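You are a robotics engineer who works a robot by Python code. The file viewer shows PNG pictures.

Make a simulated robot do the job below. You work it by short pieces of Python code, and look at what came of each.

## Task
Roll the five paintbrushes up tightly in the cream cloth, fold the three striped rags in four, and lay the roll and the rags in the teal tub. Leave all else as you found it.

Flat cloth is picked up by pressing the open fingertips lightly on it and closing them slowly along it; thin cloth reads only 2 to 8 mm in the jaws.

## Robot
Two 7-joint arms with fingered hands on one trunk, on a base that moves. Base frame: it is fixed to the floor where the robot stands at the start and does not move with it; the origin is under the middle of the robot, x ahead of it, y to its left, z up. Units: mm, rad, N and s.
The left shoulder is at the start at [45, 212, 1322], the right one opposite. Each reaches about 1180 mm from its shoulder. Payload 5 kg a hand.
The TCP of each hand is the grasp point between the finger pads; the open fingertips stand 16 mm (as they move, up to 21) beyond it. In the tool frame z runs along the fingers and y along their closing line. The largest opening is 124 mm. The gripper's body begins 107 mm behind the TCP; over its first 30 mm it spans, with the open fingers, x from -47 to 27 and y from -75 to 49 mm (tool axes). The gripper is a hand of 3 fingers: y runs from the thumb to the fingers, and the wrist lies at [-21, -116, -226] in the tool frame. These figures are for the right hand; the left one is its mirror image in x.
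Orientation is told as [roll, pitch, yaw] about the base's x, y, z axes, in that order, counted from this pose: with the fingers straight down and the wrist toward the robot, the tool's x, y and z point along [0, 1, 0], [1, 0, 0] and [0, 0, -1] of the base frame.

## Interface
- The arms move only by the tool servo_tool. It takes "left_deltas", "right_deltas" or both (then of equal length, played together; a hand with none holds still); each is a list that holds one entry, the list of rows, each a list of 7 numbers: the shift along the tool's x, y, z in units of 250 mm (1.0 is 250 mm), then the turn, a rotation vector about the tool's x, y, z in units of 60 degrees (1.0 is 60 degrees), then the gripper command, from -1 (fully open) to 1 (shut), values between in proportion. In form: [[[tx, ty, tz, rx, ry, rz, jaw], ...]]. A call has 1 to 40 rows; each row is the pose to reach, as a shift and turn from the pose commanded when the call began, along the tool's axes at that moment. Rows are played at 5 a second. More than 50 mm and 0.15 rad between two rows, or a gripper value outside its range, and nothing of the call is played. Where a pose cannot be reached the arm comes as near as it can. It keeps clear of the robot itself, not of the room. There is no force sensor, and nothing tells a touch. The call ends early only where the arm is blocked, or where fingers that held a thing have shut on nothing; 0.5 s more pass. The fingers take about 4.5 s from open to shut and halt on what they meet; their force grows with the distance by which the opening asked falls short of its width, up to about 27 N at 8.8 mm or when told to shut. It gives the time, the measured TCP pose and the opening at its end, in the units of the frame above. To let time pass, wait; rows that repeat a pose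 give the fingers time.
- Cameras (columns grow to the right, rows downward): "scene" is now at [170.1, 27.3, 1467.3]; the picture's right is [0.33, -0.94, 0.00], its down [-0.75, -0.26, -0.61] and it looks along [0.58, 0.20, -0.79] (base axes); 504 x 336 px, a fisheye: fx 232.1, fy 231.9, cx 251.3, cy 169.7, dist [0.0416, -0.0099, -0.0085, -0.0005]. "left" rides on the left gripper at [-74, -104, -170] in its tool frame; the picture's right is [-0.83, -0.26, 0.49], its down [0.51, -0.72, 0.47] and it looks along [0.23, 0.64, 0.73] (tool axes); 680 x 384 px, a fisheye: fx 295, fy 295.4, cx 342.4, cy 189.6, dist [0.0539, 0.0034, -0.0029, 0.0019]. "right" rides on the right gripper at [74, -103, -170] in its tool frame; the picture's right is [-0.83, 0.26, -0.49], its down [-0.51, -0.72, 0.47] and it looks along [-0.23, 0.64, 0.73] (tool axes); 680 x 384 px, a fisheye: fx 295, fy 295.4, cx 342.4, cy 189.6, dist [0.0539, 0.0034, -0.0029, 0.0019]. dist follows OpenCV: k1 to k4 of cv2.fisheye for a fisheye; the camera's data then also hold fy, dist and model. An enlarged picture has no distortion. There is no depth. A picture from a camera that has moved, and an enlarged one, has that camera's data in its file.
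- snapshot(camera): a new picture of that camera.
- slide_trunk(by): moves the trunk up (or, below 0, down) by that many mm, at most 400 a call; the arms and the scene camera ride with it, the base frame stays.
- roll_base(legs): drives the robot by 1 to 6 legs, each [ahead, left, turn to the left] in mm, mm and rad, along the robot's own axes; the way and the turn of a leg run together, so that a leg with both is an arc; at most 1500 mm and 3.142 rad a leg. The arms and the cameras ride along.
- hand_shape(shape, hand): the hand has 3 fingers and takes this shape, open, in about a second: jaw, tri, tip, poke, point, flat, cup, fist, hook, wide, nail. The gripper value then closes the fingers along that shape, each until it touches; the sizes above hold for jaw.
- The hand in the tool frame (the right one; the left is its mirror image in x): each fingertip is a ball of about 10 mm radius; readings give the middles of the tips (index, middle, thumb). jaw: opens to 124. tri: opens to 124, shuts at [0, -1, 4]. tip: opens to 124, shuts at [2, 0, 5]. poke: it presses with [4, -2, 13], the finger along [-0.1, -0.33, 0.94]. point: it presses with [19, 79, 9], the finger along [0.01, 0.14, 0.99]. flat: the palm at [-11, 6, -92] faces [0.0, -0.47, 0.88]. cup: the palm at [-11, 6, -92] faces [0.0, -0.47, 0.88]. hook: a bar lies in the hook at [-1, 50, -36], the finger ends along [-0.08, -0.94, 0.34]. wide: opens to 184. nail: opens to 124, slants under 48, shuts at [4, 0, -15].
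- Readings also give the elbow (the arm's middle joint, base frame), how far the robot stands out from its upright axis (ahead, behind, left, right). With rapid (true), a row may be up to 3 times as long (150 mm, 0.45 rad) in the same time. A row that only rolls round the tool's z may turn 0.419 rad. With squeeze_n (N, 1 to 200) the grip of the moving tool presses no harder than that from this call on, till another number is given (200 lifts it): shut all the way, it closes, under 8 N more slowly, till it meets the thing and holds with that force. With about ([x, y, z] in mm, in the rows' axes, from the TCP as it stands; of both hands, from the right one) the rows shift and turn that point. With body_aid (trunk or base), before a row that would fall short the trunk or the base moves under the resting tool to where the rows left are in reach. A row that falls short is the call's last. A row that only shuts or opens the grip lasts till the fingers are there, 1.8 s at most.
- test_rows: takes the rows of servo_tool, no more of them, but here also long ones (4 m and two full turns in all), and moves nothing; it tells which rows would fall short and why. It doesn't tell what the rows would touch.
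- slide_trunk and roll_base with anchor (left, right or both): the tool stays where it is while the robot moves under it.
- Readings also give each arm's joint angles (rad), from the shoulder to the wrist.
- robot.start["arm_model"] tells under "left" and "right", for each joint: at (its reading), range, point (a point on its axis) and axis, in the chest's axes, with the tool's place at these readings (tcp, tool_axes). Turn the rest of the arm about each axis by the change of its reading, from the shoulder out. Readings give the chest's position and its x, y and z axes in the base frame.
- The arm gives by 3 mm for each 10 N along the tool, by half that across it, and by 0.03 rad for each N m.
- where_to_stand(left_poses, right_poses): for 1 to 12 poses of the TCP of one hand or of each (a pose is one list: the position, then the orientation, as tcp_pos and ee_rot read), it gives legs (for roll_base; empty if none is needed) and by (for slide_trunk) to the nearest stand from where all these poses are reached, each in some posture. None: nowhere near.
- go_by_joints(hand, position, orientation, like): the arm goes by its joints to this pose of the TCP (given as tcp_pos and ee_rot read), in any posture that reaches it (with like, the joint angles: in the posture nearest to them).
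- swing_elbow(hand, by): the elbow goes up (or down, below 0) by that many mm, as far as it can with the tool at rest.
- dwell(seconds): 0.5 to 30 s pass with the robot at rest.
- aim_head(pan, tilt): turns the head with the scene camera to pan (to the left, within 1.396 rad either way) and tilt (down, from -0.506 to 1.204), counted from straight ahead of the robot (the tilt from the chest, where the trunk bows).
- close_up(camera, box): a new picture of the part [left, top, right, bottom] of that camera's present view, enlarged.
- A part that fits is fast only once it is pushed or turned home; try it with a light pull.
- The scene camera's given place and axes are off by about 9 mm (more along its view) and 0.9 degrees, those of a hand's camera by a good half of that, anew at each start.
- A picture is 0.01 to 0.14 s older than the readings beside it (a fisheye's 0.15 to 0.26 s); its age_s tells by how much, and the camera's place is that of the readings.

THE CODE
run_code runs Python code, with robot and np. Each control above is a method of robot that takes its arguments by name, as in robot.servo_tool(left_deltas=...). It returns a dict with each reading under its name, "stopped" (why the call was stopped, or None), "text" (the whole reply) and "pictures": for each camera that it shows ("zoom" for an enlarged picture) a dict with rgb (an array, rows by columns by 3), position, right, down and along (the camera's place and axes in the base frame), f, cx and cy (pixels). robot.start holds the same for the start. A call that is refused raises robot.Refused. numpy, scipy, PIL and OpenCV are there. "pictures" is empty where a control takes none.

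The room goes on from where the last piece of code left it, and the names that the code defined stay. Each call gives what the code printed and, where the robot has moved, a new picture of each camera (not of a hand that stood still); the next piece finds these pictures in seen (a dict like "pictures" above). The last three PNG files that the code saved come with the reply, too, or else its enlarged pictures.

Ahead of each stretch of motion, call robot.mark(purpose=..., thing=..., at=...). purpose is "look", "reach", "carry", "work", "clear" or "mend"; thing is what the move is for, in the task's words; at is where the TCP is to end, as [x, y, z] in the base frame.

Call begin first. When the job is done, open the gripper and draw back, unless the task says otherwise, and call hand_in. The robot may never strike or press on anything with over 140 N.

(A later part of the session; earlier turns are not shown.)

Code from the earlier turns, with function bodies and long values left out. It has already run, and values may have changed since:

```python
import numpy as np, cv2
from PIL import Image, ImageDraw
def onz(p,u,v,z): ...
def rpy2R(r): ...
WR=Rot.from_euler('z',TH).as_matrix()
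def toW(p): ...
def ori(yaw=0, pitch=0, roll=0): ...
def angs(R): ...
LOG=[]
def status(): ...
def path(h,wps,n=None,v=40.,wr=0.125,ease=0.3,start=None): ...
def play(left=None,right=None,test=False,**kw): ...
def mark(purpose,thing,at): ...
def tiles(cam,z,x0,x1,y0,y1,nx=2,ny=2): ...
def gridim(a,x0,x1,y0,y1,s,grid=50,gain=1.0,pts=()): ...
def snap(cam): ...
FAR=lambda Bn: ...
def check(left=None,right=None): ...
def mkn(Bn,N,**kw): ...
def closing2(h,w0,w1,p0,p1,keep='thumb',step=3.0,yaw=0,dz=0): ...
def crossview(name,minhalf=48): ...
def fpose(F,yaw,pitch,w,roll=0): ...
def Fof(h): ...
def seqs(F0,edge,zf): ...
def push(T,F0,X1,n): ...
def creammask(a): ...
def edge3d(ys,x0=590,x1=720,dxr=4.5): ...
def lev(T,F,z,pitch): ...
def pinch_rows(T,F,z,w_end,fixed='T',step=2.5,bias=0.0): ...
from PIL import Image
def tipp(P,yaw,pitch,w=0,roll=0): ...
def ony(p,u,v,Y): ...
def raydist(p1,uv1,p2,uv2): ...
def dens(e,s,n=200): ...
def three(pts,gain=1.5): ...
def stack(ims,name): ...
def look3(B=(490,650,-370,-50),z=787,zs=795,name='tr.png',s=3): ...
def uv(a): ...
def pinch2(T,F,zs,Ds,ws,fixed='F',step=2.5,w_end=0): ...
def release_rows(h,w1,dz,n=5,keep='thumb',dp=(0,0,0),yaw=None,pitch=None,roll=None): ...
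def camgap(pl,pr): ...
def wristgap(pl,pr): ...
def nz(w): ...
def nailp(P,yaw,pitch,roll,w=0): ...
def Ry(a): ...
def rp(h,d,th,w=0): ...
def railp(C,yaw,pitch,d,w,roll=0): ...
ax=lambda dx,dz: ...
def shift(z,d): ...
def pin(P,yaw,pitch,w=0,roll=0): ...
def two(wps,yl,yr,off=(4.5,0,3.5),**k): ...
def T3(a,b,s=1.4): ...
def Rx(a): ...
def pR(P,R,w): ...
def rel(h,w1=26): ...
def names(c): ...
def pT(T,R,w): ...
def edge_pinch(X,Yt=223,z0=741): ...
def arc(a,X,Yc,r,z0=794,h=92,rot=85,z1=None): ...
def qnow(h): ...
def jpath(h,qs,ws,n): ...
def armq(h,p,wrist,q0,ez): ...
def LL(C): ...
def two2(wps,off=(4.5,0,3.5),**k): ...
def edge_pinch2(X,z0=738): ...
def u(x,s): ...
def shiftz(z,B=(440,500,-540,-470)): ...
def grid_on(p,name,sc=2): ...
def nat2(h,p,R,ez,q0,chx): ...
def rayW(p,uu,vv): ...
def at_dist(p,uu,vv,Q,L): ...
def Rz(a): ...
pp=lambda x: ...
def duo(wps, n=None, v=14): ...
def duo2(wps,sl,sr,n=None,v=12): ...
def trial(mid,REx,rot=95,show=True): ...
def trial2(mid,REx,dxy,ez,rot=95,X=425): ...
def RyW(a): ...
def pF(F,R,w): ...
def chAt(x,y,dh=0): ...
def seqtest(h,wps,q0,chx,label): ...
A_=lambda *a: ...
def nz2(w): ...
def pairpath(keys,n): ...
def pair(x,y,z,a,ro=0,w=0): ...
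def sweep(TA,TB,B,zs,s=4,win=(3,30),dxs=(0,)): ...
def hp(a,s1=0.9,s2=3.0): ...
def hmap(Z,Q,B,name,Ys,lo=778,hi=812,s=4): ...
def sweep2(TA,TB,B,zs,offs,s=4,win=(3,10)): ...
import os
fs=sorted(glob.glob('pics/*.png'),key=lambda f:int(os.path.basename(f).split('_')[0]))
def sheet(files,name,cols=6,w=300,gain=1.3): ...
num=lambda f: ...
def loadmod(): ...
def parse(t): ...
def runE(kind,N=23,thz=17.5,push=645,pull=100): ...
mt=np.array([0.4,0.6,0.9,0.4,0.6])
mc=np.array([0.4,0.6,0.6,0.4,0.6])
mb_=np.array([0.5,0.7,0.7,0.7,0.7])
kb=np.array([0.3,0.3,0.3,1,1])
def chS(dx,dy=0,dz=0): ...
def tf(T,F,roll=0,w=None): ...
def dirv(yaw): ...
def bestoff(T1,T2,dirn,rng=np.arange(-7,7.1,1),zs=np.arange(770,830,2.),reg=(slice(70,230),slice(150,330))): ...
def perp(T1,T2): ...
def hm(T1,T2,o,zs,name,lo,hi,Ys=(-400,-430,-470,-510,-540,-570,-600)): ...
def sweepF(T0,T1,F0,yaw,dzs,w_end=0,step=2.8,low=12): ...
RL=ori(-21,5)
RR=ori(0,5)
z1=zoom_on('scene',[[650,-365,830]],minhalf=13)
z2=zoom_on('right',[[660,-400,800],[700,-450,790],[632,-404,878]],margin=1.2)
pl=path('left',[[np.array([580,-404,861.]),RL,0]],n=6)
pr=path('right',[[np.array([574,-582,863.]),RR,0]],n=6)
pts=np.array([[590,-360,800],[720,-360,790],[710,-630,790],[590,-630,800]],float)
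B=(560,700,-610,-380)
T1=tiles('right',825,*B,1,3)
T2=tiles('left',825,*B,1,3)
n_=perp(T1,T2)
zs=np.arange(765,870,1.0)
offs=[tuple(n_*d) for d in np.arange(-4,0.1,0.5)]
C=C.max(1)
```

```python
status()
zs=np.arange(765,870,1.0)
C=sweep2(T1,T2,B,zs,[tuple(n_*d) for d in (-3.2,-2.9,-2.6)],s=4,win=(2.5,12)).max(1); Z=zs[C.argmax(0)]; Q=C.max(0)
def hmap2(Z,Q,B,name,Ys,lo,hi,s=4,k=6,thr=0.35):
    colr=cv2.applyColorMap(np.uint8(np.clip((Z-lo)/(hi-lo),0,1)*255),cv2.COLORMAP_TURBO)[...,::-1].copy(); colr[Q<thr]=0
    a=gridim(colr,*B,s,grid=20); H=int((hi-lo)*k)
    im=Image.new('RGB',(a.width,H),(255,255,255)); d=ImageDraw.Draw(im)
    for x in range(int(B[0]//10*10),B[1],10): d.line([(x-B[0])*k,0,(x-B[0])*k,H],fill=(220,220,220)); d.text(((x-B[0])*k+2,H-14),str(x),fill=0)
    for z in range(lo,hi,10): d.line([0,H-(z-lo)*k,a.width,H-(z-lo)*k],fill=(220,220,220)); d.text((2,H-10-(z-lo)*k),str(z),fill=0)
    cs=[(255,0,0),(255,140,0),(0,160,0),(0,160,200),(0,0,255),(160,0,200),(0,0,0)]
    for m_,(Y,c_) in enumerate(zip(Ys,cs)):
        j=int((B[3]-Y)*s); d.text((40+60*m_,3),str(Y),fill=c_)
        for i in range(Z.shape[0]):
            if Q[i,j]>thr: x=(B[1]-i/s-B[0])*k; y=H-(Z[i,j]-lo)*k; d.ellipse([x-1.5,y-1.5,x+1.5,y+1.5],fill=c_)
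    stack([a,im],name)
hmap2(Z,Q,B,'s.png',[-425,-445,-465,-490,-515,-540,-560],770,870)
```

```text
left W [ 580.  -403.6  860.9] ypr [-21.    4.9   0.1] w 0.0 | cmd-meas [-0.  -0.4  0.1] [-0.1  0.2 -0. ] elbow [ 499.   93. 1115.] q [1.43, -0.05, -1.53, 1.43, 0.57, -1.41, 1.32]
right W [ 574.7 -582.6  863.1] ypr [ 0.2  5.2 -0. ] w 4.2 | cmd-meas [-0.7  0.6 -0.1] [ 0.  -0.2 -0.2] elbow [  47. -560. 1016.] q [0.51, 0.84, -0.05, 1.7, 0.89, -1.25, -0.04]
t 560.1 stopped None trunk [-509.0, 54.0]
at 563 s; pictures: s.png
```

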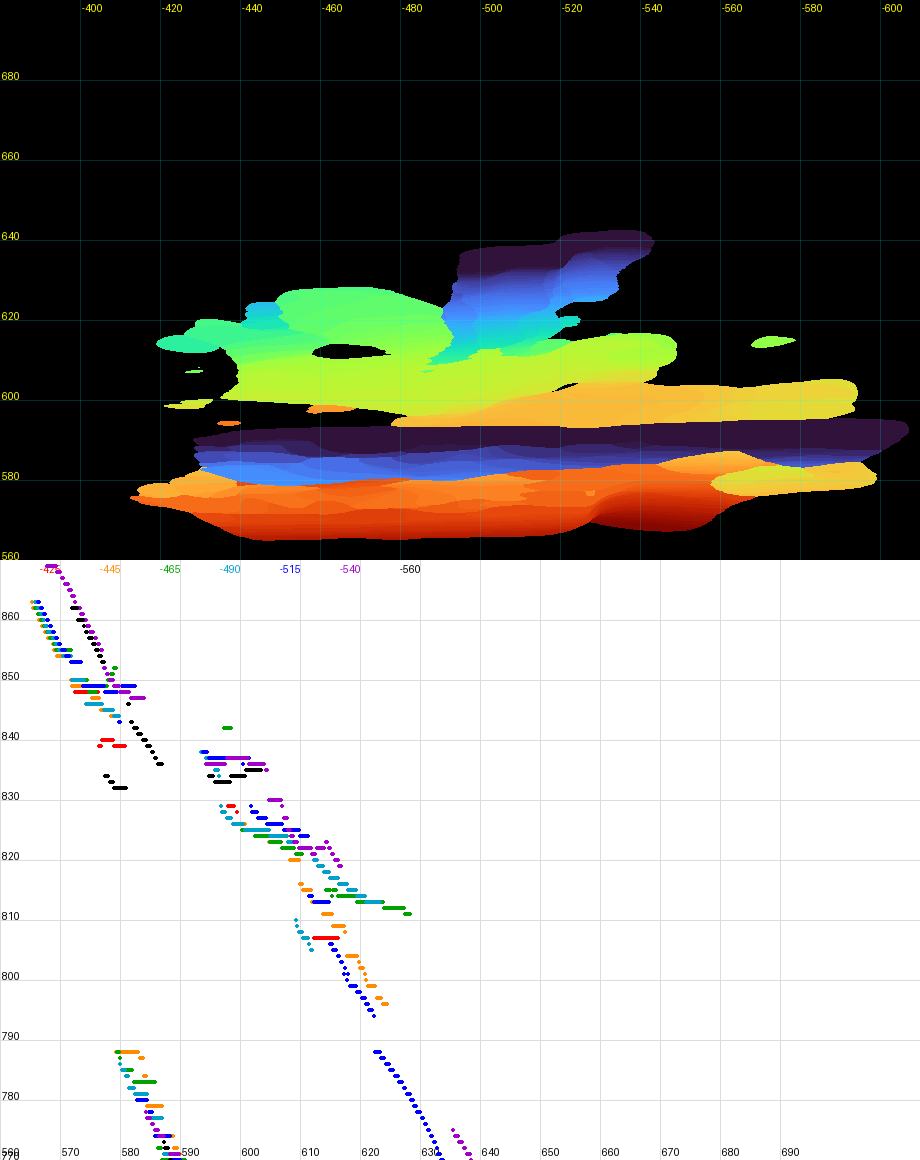

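```python
t_=open('sq.py').read()
t_+='''
def mkC(Bn,N,c=740.,stackk='32',inner=101,**kw):
    if stackk=='32': bx=c+np.array([-12.5,0,12.5,-6.25,6.25]); by=[0,0,0,10.75,10.75]; hw=20.2; top=[(c+hw,12),(c+12,25),(c+5,27),(c-5,27),(c-12,25),(c-hw,12),(c-hw,4)]
    else: bx=c+np.array([-18.8,-6.25,6.25,18.8,0]); by=[0,0,0,0,10.75]; hw=26.5; top=[(c+hw,11),(c+20,17),(c+5,27),(c-5,27),(c-20,17),(c-hw,11),(c-hw,4)]
    s=Sim(Bn,N,bx,by=np.array(by),**kw); s.rf=150.
    core=np.array([(c-hw+3,1.2),(c+hw-4,1.2),(c+hw,5)]+top); d=np.r_[0,np.cumsum(np.linalg.norm(np.diff(core,axis=0),axis=1))]
    k=np.searchsorted(d,inner); core=np.vstack([core[:k],[np.interp(inner,d,core[:,0]),np.interp(inner,d,core[:,1])]])[::-1]
    outer=[(c-hw-3.5,5)]+[(c+(x-c)*(1+3.5/hw),z+3) for x,z in top[::-1][1:]]+[(c+hw+8,4),(c+hw+16,1.3),(c+300,1.3)]
    s.x[:,:N]=resamp(list(map(tuple,core))+outer,N); s.run(0.4); s.snap(); return s
'''
open('sq.py','w').write(t_); sq=loadmod()
def strokeN(s,L,x0,z0,z1,mid=None):
    FF=lambda a,b:sq.FF(s,a,b); lo,hi,tp=sq.ext(s)
    s.setf(FF(sq.AW,(hi+x0+8,60))); s.run(0.2,fing=FF(sq.AW,(hi+x0+8,z0))); s.run(0.1,fing=FF(sq.AW,(hi+x0,z0)))
    s.run(0.25,fing=FF(sq.AW,(hi+x0-L*0.3,(z0+z1)/2+4 if mid is None else mid))); s.snap()
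    s.run(0.25,fing=FF(sq.AW,(hi+x0-L*0.65,z1))); s.run(0.25,fing=FF(sq.AW,(hi+x0-L,z1))); s.snap()
    s.run(0.1,fing=FF(sq.AW,(hi+x0-L,70))); s.setf(FF(sq.AW,sq.AW)); s.run(0.2); s.snap()
ims=[]
for k in ('32','41'):
    s=sq.mkC(5,23,stackk=k,mu_t=mt,mu_c=mc,mu_b=mb_,kb=kb)
    strokeN(s,75,10,24,36); strokeN(s,75,10,24,36); print(sq.stats(s))
    s.draw('t.png',[f'{a},{b},{c},{d}' for a,b,c,d in zip(mt,mc,mb_,kb)],w=150,hh=62,sc=1.55); ims.append(Image.open('t.png').copy())
os.remove('t.png'); stack(ims,'s.png')
```

```text
(array([1.2, 1.7, 1.7, 1.6, 1.6]), array([96., 68., 63., 78., 67.]), array([22., 33., 33., 29., 33.]))
(array([1.5, 1.5, 1.6, 1.5, 1.7]), array([110.,  75.,  73., 105.,  70.]), array([21., 32., 31., 21., 31.]))
at 563 s; pictures: s.png
```

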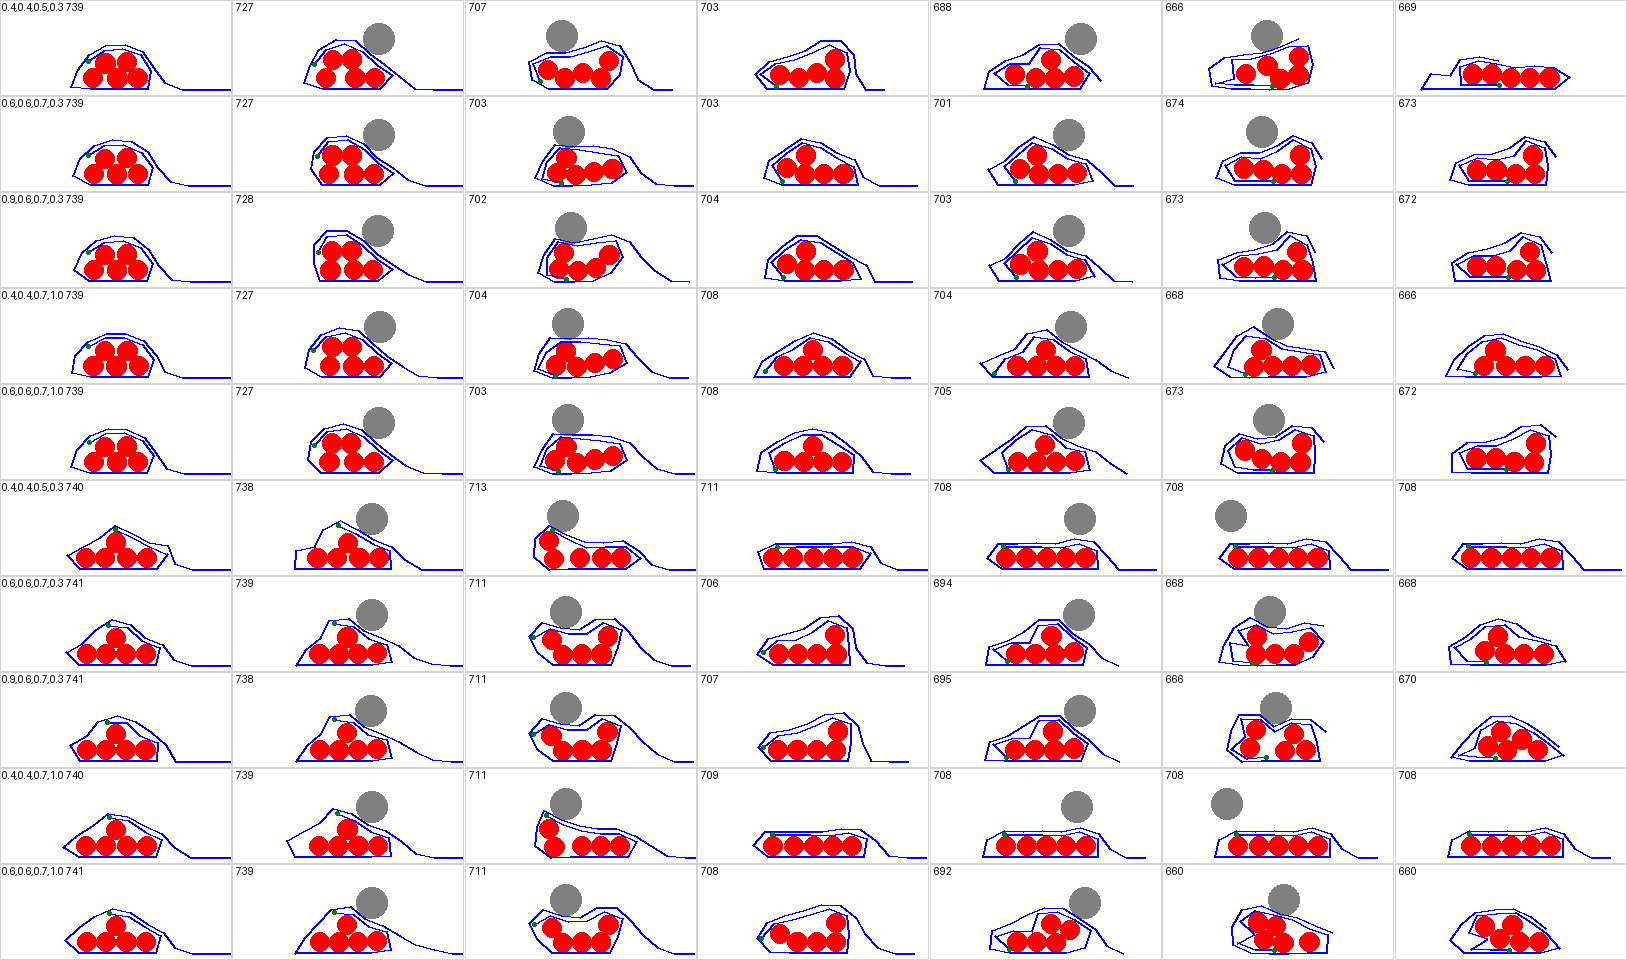

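```python
for i in list(range(78,95))+list(range(133,141)):
    d=parse(LOG[i]); out=[]
    for h in ('left','right'):
        try:
            p=toW(d[h+'_tcp_pos']); R=WR.T@rpy2R(d[h+'_ee_rot']); T=np.array([p+R@np.array(x) for x in d[h+'_fingertips']])
        except Exception as e: continue
        out.append(f"{h[0]} {d[h+'_shape']} p={p.round(0).tolist()} a={angs(R).round(0).tolist()} w={d[h+'_grip_width']} I={T[0].round().tolist()} T={T[2].round().tolist()}")
    print(i,d.get('time'),' | '.join(out), [k for k in d if 'stop' in k or 'squee' in k])
print(LOG[86][:1500])
sheet([f for f in fs if num(f) in (813,817,821,824,825,826,829,830,834,841,848,850,856,860,864,866,869,871) and f.endswith('zoom.png')],'s.png',cols=4,w=450)
```

```text
78 227.3 l jaw p=[574.0, -100.0, 874.0] a=[-0.0, 10.0, -0.0] w=4.0 I=[584.0, -106.0, 869.0] T=[569.0, -100.0, 874.0] | r jaw p=[578.0, -318.0, 877.0] a=[-0.0, 10.0, 0.0] w=0.0 I=[585.0, -308.0, 872.0] T=[575.0, -317.0, 876.0] []
79 229.1 l jaw p=[582.0, -100.0, 886.0] a=[-0.0, 11.0, 0.0] w=4.0 I=[592.0, -106.0, 881.0] T=[577.0, -100.0, 886.0] | r jaw p=[586.0, -318.0, 888.0] a=[-0.0, 11.0, -0.0] w=0.0 I=[593.0, -309.0, 883.0] T=[583.0, -318.0, 888.0] []
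80 232.4 l jaw p=[629.0, -98.0, 808.0] a=[-0.0, 14.0, -0.0] w=4.0 I=[640.0, -104.0, 802.0] T=[625.0, -99.0, 808.0] | r jaw p=[635.0, -316.0, 810.0] a=[-0.0, 14.0, -4.0] w=0.0 I=[641.0, -307.0, 805.0] T=[632.0, -315.0, 810.0] []
81 236.0 l jaw p=[562.0, -130.0, 835.0] a=[-15.0, -2.0, -0.0] w=69.3 I=[604.0, -151.0, 832.0] T=[516.0, -117.0, 830.0] | r jaw p=[565.0, -280.0, 838.0] a=[15.0, -2.0, 0.0] w=66.5 I=[606.0, -260.0, 835.0] T=[522.0, -293.0, 833.0] []
82 240.3 l jaw p=[559.0, -130.0, 799.0] a=[-15.0, -2.0, -0.0] w=46.2 I=[589.0, -147.0, 796.0] T=[528.0, -123.0, 795.0] | r jaw p=[563.0, -280.0, 803.0] a=[15.0, -2.0, 0.0] w=42.1 I=[591.0, -264.0, 800.0] T=[533.0, -286.0, 799.0] []
83 244.7 l jaw p=[559.0, -130.0, 826.0] a=[-15.0, -2.0, -0.0] w=27.0 I=[580.0, -144.0, 822.0] T=[536.0, -124.0, 821.0] | r jaw p=[562.0, -280.0, 829.0] a=[15.0, -2.0, 0.0] w=26.2 I=[581.0, -266.0, 824.0] T=[541.0, -285.0, 825.0] ['stopped in row 7 (left hand)']
84 250.5 l nail p=[558.0, -143.0, 824.0] a=[-8.0, -1.0, -8.0] w=63.8 I=[598.0, -149.0, 827.0] T=[515.0, -135.0, 825.0] | r nail p=[562.0, -275.0, 827.0] a=[8.0, -1.0, 8.0] w=53.5 I=[598.0, -269.0, 838.0] T=[524.0, -280.0, 838.0] []
85 254.6 l nail p=[556.0, -143.0, 778.0] a=[-8.0, -1.0, -8.0] w=50.2 I=[588.0, -149.0, 792.0] T=[523.0, -139.0, 792.0] | r nail p=[561.0, -275.0, 780.0] a=[8.0, -1.0, 8.0] w=50.5 I=[592.0, -269.0, 793.0] T=[527.0, -278.0, 794.0] []
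86 259.6 l nail p=[557.0, -143.0, 794.0] a=[-8.0, -1.0, -8.0] w=19.1 I=[575.0, -149.0, 808.0] T=[537.0, -141.0, 811.0] | r nail p=[562.0, -275.0, 797.0] a=[8.0, -1.0, 8.0] w=19.6 I=[580.0, -269.0, 813.0] T=[541.0, -278.0, 814.0] []
87 263.2 l nail p=[611.0, -125.0, 853.0] a=[-8.0, 21.0, -11.0] w=10.7 I=[630.0, -130.0, 863.0] T=[603.0, -124.0, 874.0] | r nail p=[615.0, -257.0, 855.0] a=[9.0, 21.0, 11.0] w=7.8 I=[633.0, -252.0, 865.0] T=[609.0, -258.0, 876.0] []
88 275.0 l nail p=[738.0, -119.0, 804.0] a=[-8.0, 13.0, -10.0] w=9.8 I=[754.0, -124.0, 816.0] T=[727.0, -119.0, 825.0] | r nail p=[742.0, -251.0, 807.0] a=[8.0, 13.0, 10.0] w=7.6 I=[758.0, -246.0, 819.0] T=[734.0, -253.0, 828.0] []
89 277.6 l nail p=[763.0, -119.0, 790.0] a=[-8.0, 3.0, -8.0] w=9.4 I=[779.0, -124.0, 805.0] T=[749.0, -119.0, 808.0] | r nail p=[768.0, -251.0, 797.0] a=[8.0, 3.0, 9.0] w=7.8 I=[782.0, -245.0, 812.0] T=[756.0, -254.0, 816.0] []
90 283.3 l nail p=[742.0, -103.0, 868.0] a=[-8.0, -3.0, -8.0] w=63.4 I=[782.0, -108.0, 872.0] T=[699.0, -97.0, 870.0] | r nail p=[747.0, -264.0, 876.0] a=[8.0, -3.0, 8.0] w=63.6 I=[788.0, -258.0, 880.0] T=[704.0, -270.0, 877.0] []
91 291.1 l jaw p=[853.0, 157.0, 1137.0] a=[-0.0, -62.0, 0.0] w=50.5 I=[874.0, 149.0, 1166.0] T=[839.0, 158.0, 1104.0] | r jaw p=[857.0, -48.0, 1138.0] a=[0.0, -62.0, -0.0] w=48.9 I=[877.0, -40.0, 1165.0] T=[845.0, -47.0, 1105.0] []
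92 297.6 l jaw p=[901.0, 157.0, 1111.0] a=[-0.0, -62.0, 0.0] w=15.3 I=[911.0, 148.0, 1121.0] T=[895.0, 157.0, 1092.0] | r jaw p=[905.0, -52.0, 1114.0] a=[0.0, -62.0, -0.0] w=16.9 I=[916.0, -45.0, 1126.0] T=[899.0, -53.0, 1094.0] []
93 301.6 l jaw p=[868.0, 157.0, 1130.0] a=[-0.0, -62.0, 0.0] w=10.7 I=[875.0, 149.0, 1136.0] T=[865.0, 156.0, 1120.0] | r jaw p=[872.0, -52.0, 1132.0] a=[0.0, -62.0, -0.0] w=6.9 I=[881.0, -44.0, 1140.0] T=[869.0, -52.0, 1123.0] []
94 307.1 l jaw p=[846.0, 219.0, 951.0] a=[-0.0, -36.0, 0.0] w=4.2 I=[857.0, 210.0, 953.0] T=[841.0, 218.0, 945.0] | r jaw p=[850.0, 6.0, 954.0] a=[-0.0, -36.0, 0.0] w=5.4 I=[861.0, 14.0, 957.0] T=[844.0, 7.0, 948.0] []
133 489.5 l nail p=[762.0, -116.0, 842.0] a=[-16.0, -1.0, -11.0] w=69.5 I=[791.0, -125.0, 842.0] T=[729.0, -108.0, 838.0] | r nail p=[748.0, -248.0, 846.0] a=[-0.0, -1.0, 5.0] w=68.8 I=[782.0, -248.0, 846.0] T=[711.0, -246.0, 843.0] []
134 491.4 l nail p=[764.0, -116.0, 798.0] a=[-16.0, -1.0, -11.0] w=72.8 I=[808.0, -129.0, 794.0] T=[717.0, -104.0, 793.0] | r nail p=[743.0, -248.0, 799.0] a=[-0.0, -1.0, 5.0] w=71.5 I=[788.0, -247.0, 795.0] T=[696.0, -247.0, 795.0] []
135 494.3 l nail p=[761.0, -116.0, 796.0] a=[-16.0, -0.0, -11.0] w=71.5 I=[798.0, -127.0, 791.0] T=[723.0, -105.0, 793.0] | r nail p=[741.0, -247.0, 798.0] a=[-0.0, -0.0, 5.0] w=70.5 I=[777.0, -247.0, 794.0] T=[698.0, -247.0, 796.0] []
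136 497.6 l nail p=[765.0, -116.0, 800.0] a=[-16.0, -1.0, -11.0] w=71.0 I=[784.0, -125.0, 798.0] T=[744.0, -113.0, 801.0] | r nail p=[742.0, -249.0, 795.0] a=[-0.0, -1.0, 5.0] w=60.1 I=[783.0, -249.0, 801.0] T=[701.0, -248.0, 802.0] []
137 501.9 l nail p=[764.0, -116.0, 792.0] a=[-16.0, -1.0, -11.0] w=60.0 I=[801.0, -126.0, 798.0] T=[726.0, -105.0, 799.0] | r nail p=[742.0, -248.0, 794.0] a=[-0.0, -1.0, 5.0] w=60.1 I=[783.0, -248.0, 800.0] T=[702.0, -248.0, 800.0] []
138 504.4 l nail p=[763.0, -116.0, 781.0] a=[-16.0, -1.0, -11.0] w=27.8 I=[786.0, -124.0, 796.0] T=[739.0, -110.0, 797.0] | r nail p=[742.0, -249.0, 782.0] a=[-0.0, -1.0, 5.0] w=29.5 I=[766.0, -246.0, 797.0] T=[716.0, -246.0, 797.0] []
139 511.2 l nail p=[764.0, -116.0, 846.0] a=[-16.0, -1.0, -11.0] w=27.0 I=[786.0, -124.0, 861.0] T=[739.0, -109.0, 860.0] | r nail p=[741.0, -248.0, 849.0] a=[-0.0, -1.0, 5.0] w=29.2 I=[766.0, -245.0, 863.0] T=[715.0, -245.0, 864.0] []
140 525.9 l nail p=[672.0, -432.0, 864.0] a=[-8.0, -1.0, -17.0] w=23.2 I=[688.0, -436.0, 881.0] T=[654.0, -427.0, 881.0] | r nail p=[668.0, -565.0, 866.0] a=[8.0, -1.0, -1.0] w=25.3 I=[685.0, -558.0, 883.0] T=[650.0, -563.0, 884.0] []
time: 259.6
left_tcp_pos: [706.7, 194.3, 794.0]
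left_ee_rot: [-0.14, -0.019, 1.7]
left_grip_width: 19.1
left_shape: nail
left_fingertips: [[-5.2, 18.9, -13.5], [12.8, -3.2, -67.0], [-3.0, -19.4, -17.0]]
left_joint angles: [0.845, 0.326, -1.108, 1.904, 0.098, -1.4, 1.136]
left_elbow: [319.0, -190.0, 930.9]
right_tcp_pos: [832.9, 234.6, 797.2]
right_ee_rot: [0.135, -0.016, 1.984]
right_grip_width: 19.6
right_shape: nail
right_fingertips: [[5.8, 19.0, -14.8], [-13.1, -4.6, -66.6], [2.8, -20.5, -17.2]]
right_joint angles: [0.326, 0.677, -0.227, 2.021, 0.614, -1.122, 0.318]
right_elbow: [1185.2, -208.0, 946.1]
left joints allow a turn about the tool's z of: [4.189, -1.396]
right joints allow a turn about the tool's z of: [1.047, -3.665]
trunk travel left (down, up): [-509.0, 55.0]
robot x, y, heading: [710.9, -401.6, 1.793]
stands out: [660.0, 260.0, 420.0, 600.0]
chest position: [705.0, -376.1, 1329.8]
chest axes: [[-0.2104, 0.9269, -0.3108], [-0.9752, -0.2213, 0.0], [-0.0688, 0.3031, 0.9505]]
head pan, tilt: [-0.199, 0.681]
at 563 s; pictures: s.png
```

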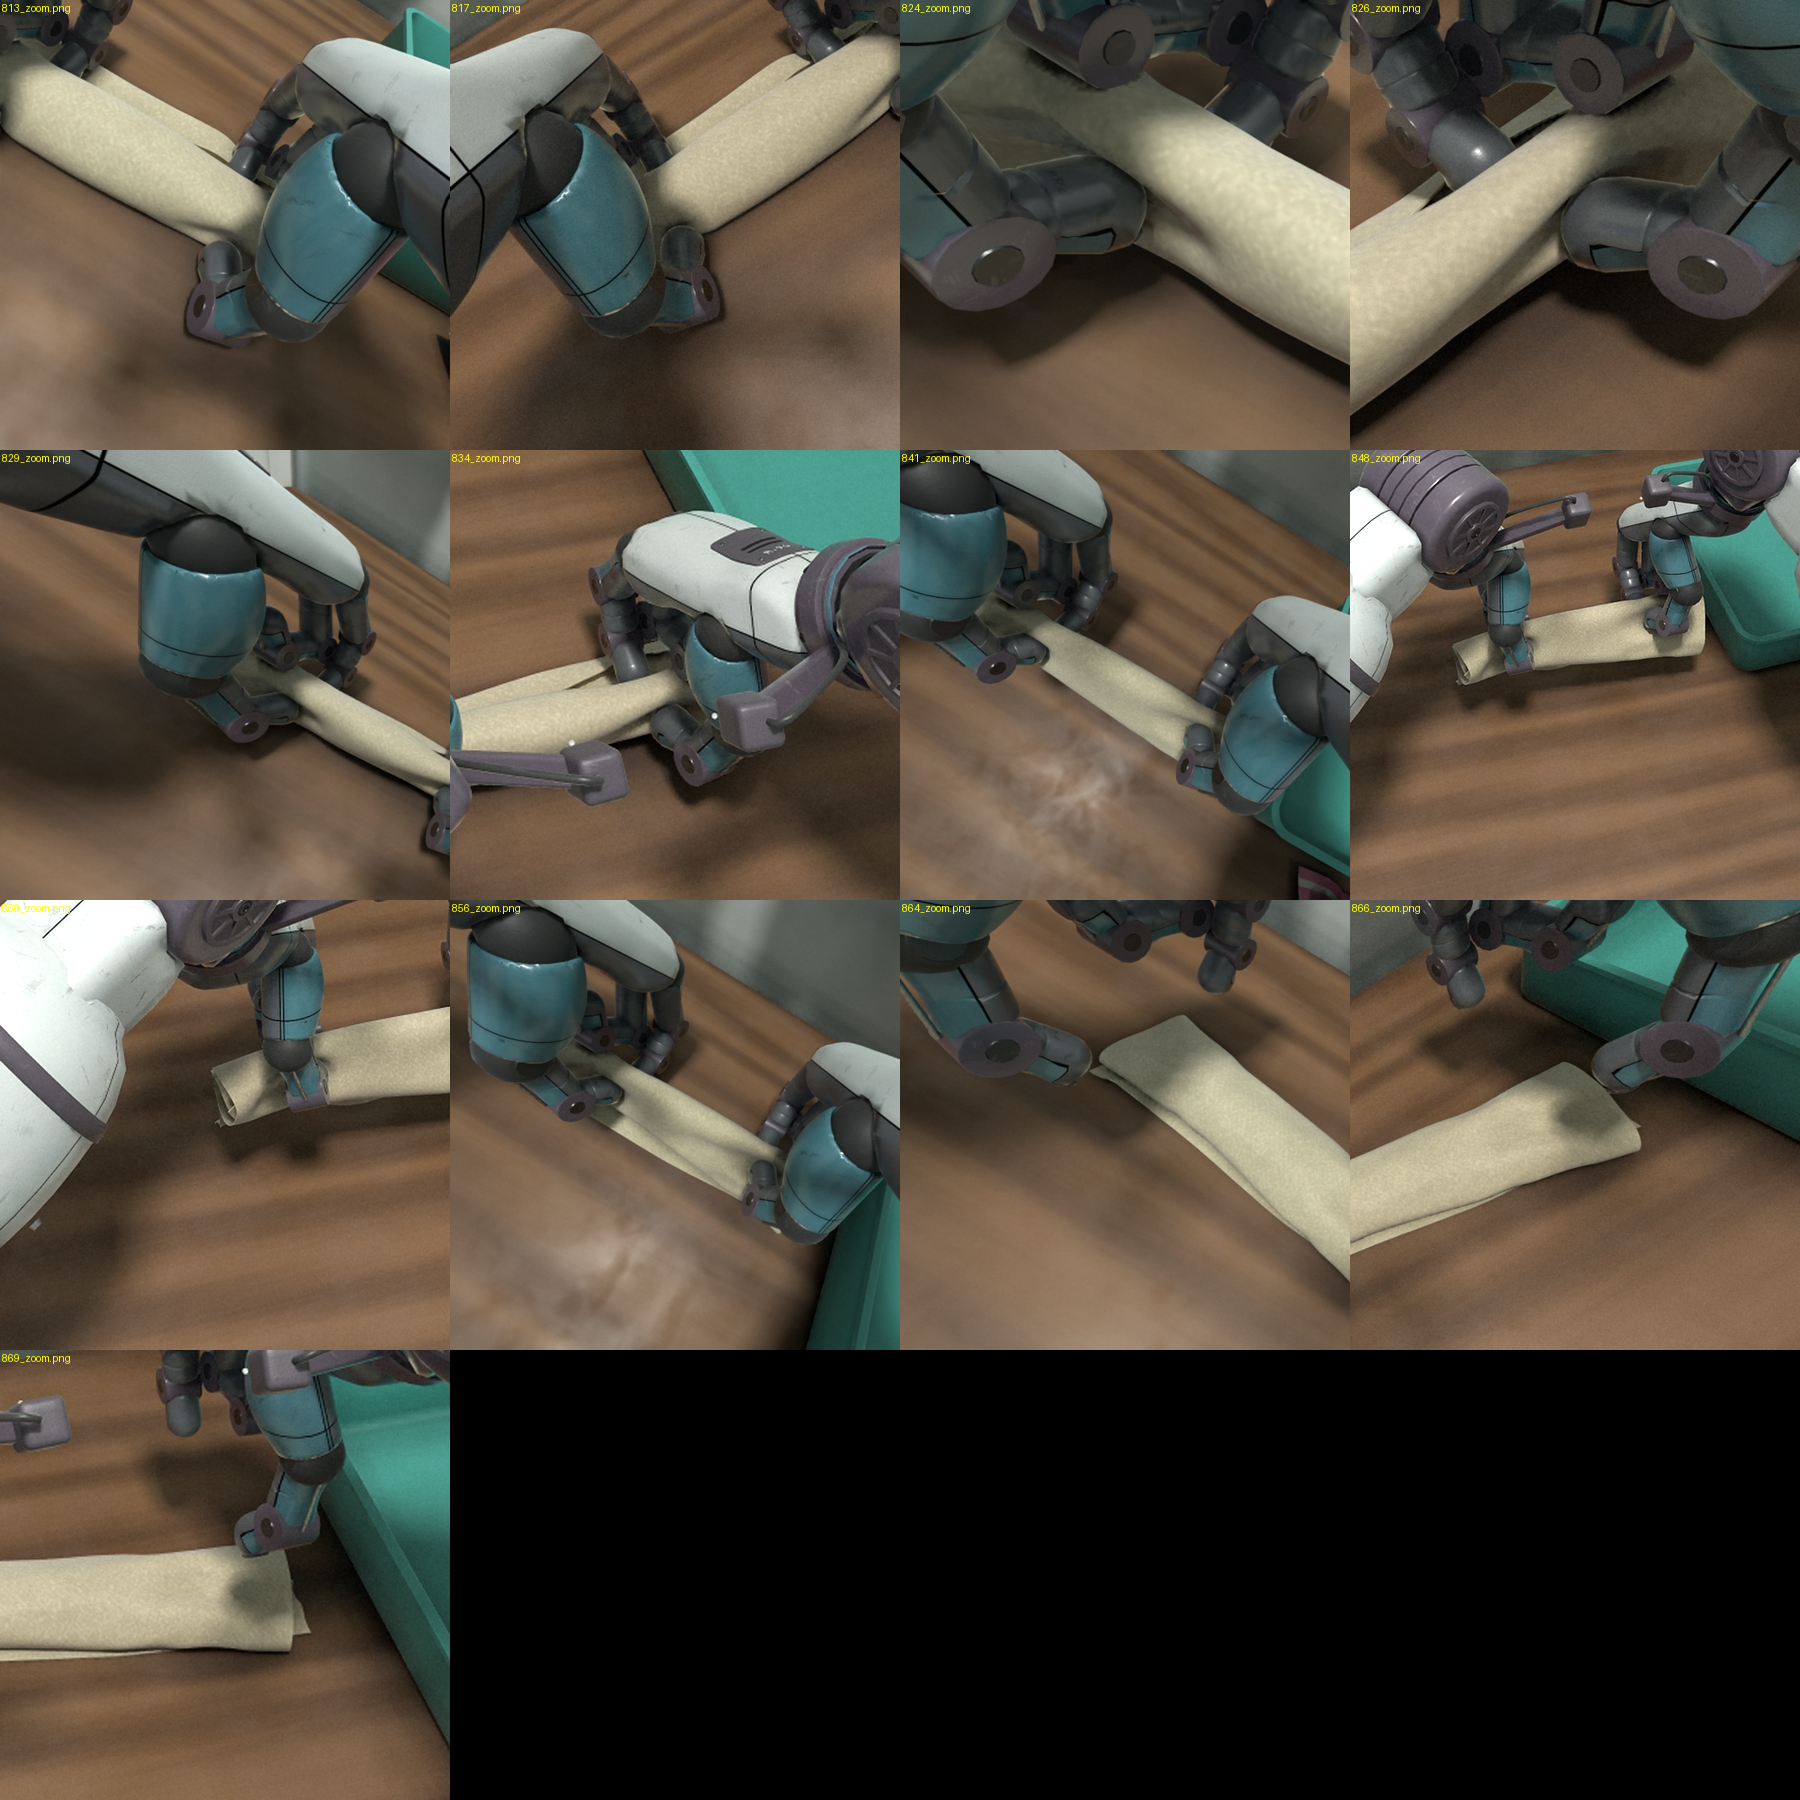

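```python
RL=ori(-21,10); RR=ori(0,10)
pl=path('left',[[np.array([603,-406,857.]),RL,0],[np.array([628,-409,842.]),RL,0]],n=7); pr=path('right',[[np.array([602,-584,859.]),RR,0],[np.array([629,-587,844.]),RR,0]],n=7)
check(pl,pr)
mark('mend','cream cloth: lay the long flap over the brushes',pr[-1][0])
play(pl,pr); status()
pts=np.array([[590,-360,800],[720,-360,790],[710,-630,790],[590,-630,800]],float)
zl,zr,zs=three(pts,gain=1.5)
```

```text
left rows 7 err 0.1 0.0 elbow min [ 495.   74. 1116.] max [ 499.   92. 1121.] end [ 495.   74. 1120.] margin [1.52, 0.31, 1.04, 1.1, 2.18, 0.6, 1.69]
right rows 7 err 0.2 0.0 elbow min [  54. -559. 1016.] max [ 121. -546. 1020.] end [ 121. -546. 1016.] margin [1.68, 1.17, 2.38, 0.82, 1.98, 0.67, 2.92]
left W [ 627.6 -409.   842. ] ypr [-21.    9.9   0.1] w 0.0 | cmd-meas [ 0.4 -0.   0. ] [-0.1  0.1 -0. ] elbow [ 495.   74. 1121.] q [1.44, -0.09, -1.5, 1.23, 0.68, -1.33, 1.18]
right W [ 629.4 -587.1  844.1] ypr [ 0.1  9.9 -0.1] w 4.2 | cmd-meas [-0.4  0.1 -0.1] [ 0.1  0.1 -0.1] elbow [ 122. -545. 1017.] q [0.71, 0.77, -0.19, 1.5, 0.84, -1.31, -0.09]
t 565.1 stopped None trunk [-509.0, 54.0]
at 566 s; pictures: scene, right, left, a.png, b.png, c.png
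```

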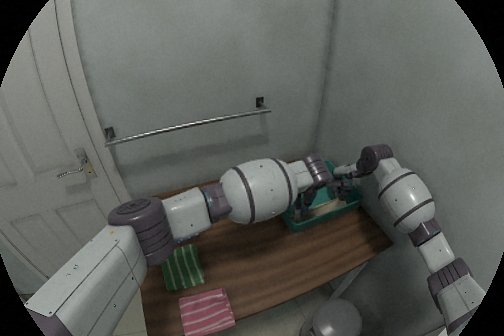

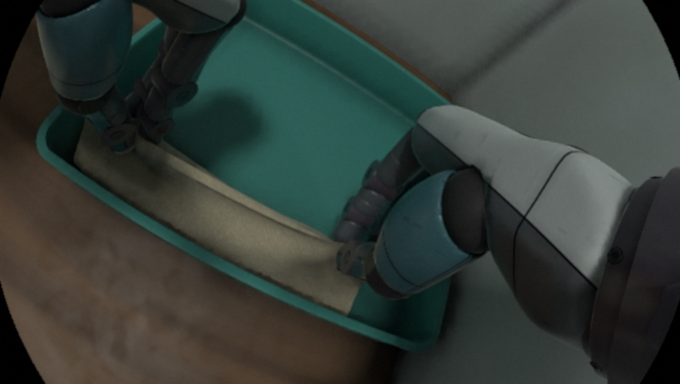

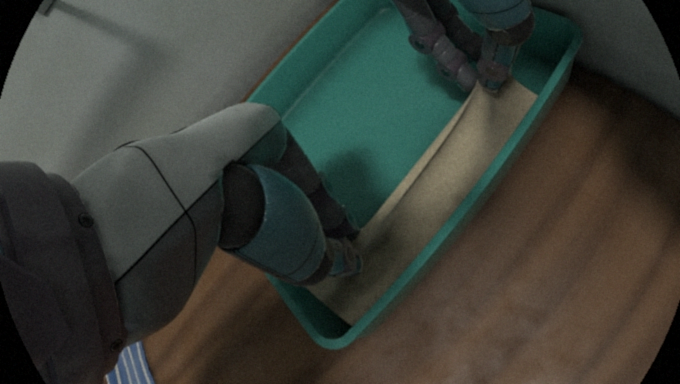

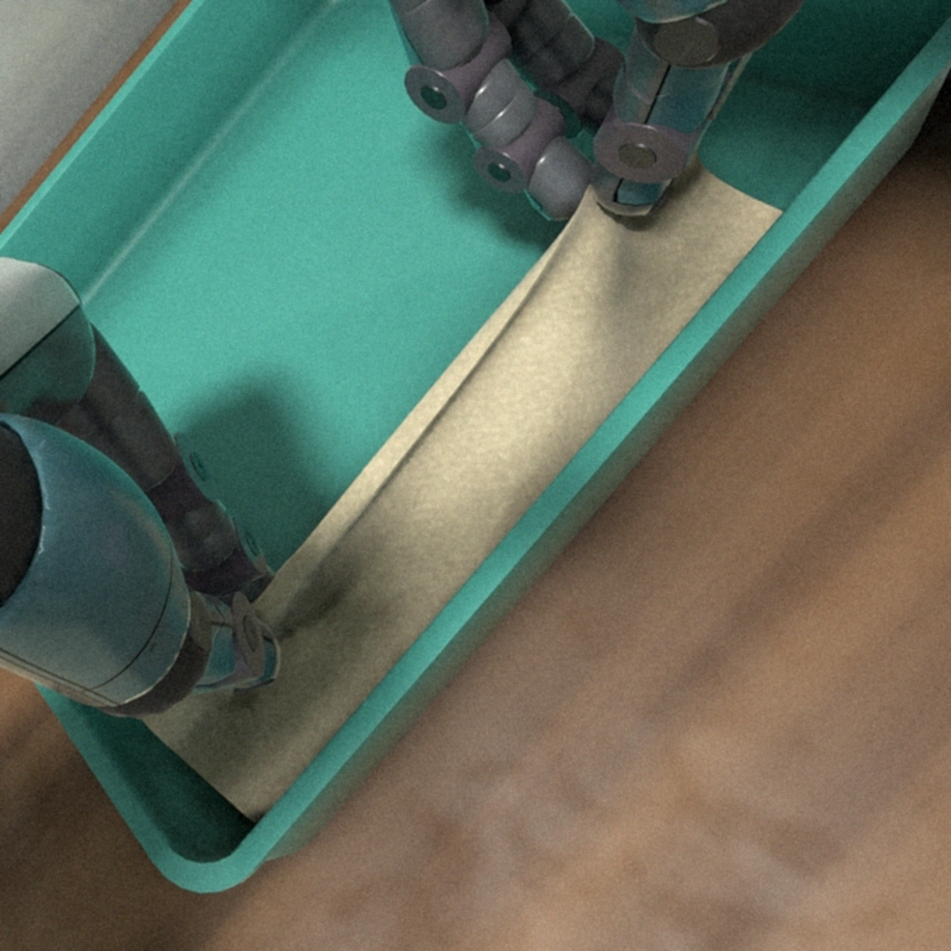

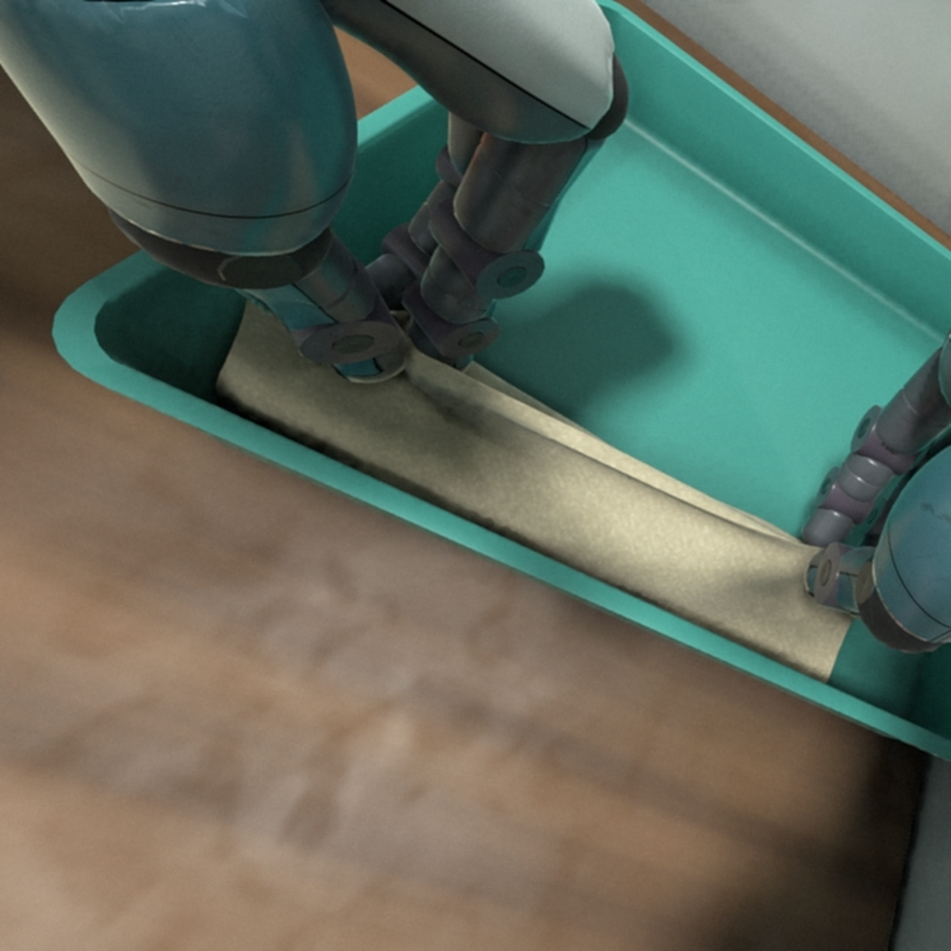

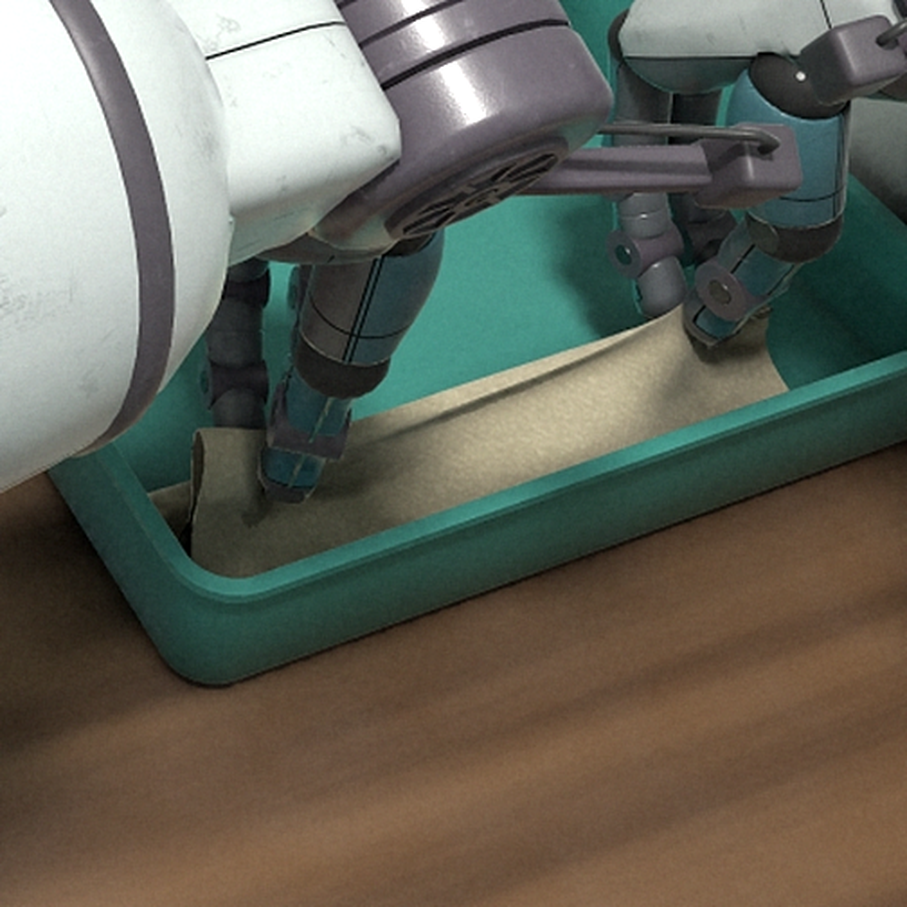

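```python
RL=ori(-21,12); RR=ori(0,12)
pl=path('left',[[np.array([658,-410,833.]),RL,0],[np.array([688,-409,821.]),RL,0]],n=10); pr=path('right',[[np.array([660,-588,835.]),RR,0],[np.array([691,-588,823.5]),RR,0]],n=10)
check(pl,pr)
mark('mend','cream cloth: lay the long flap over the brushes',pr[-1][0])
play(pl,pr); status()
pts=np.array([[590,-360,800],[720,-360,790],[710,-630,790],[590,-630,800]],float)
zl,zr,zs=three(pts,gain=1.5)
```

```text
left rows 10 err 0.1 0.0 elbow min [ 488.   48. 1121.] max [ 494.   72. 1128.] end [ 488.   48. 1128.] margin [1.52, 0.26, 1.07, 0.95, 2.12, 0.68, 1.83]
right rows 10 err 0.2 0.0 elbow min [ 125. -544. 1017.] max [ 193. -520. 1023.] end [ 193. -520. 1023.] margin [1.87, 1.08, 2.29, 1.02, 2.02, 0.68, 2.85]
left W [ 687.1 -408.9  820.9] ypr [-20.9  11.9   0.1] w 0.0 | cmd-meas [ 0.9 -0.1  0.1] [-0.1  0.1 -0.1] elbow [ 488.   48. 1127.] q [1.45, -0.14, -1.47, 0.99, 0.74, -1.22, 1.03]
right W [ 691.4 -587.8  822.9] ypr [ 0.1 12.1 -0.2] w 4.2 | cmd-meas [-0.4 -0.2  0.6] [ 0.2 -0.1 -0.1] elbow [ 194. -520. 1023.] q [0.89, 0.68, -0.28, 1.27, 0.79, -1.3, -0.15]
t 568.2 stopped None trunk [-509.0, 54.0]
at 568 s; pictures: scene, right, left, a.png, b.png, c.png
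```

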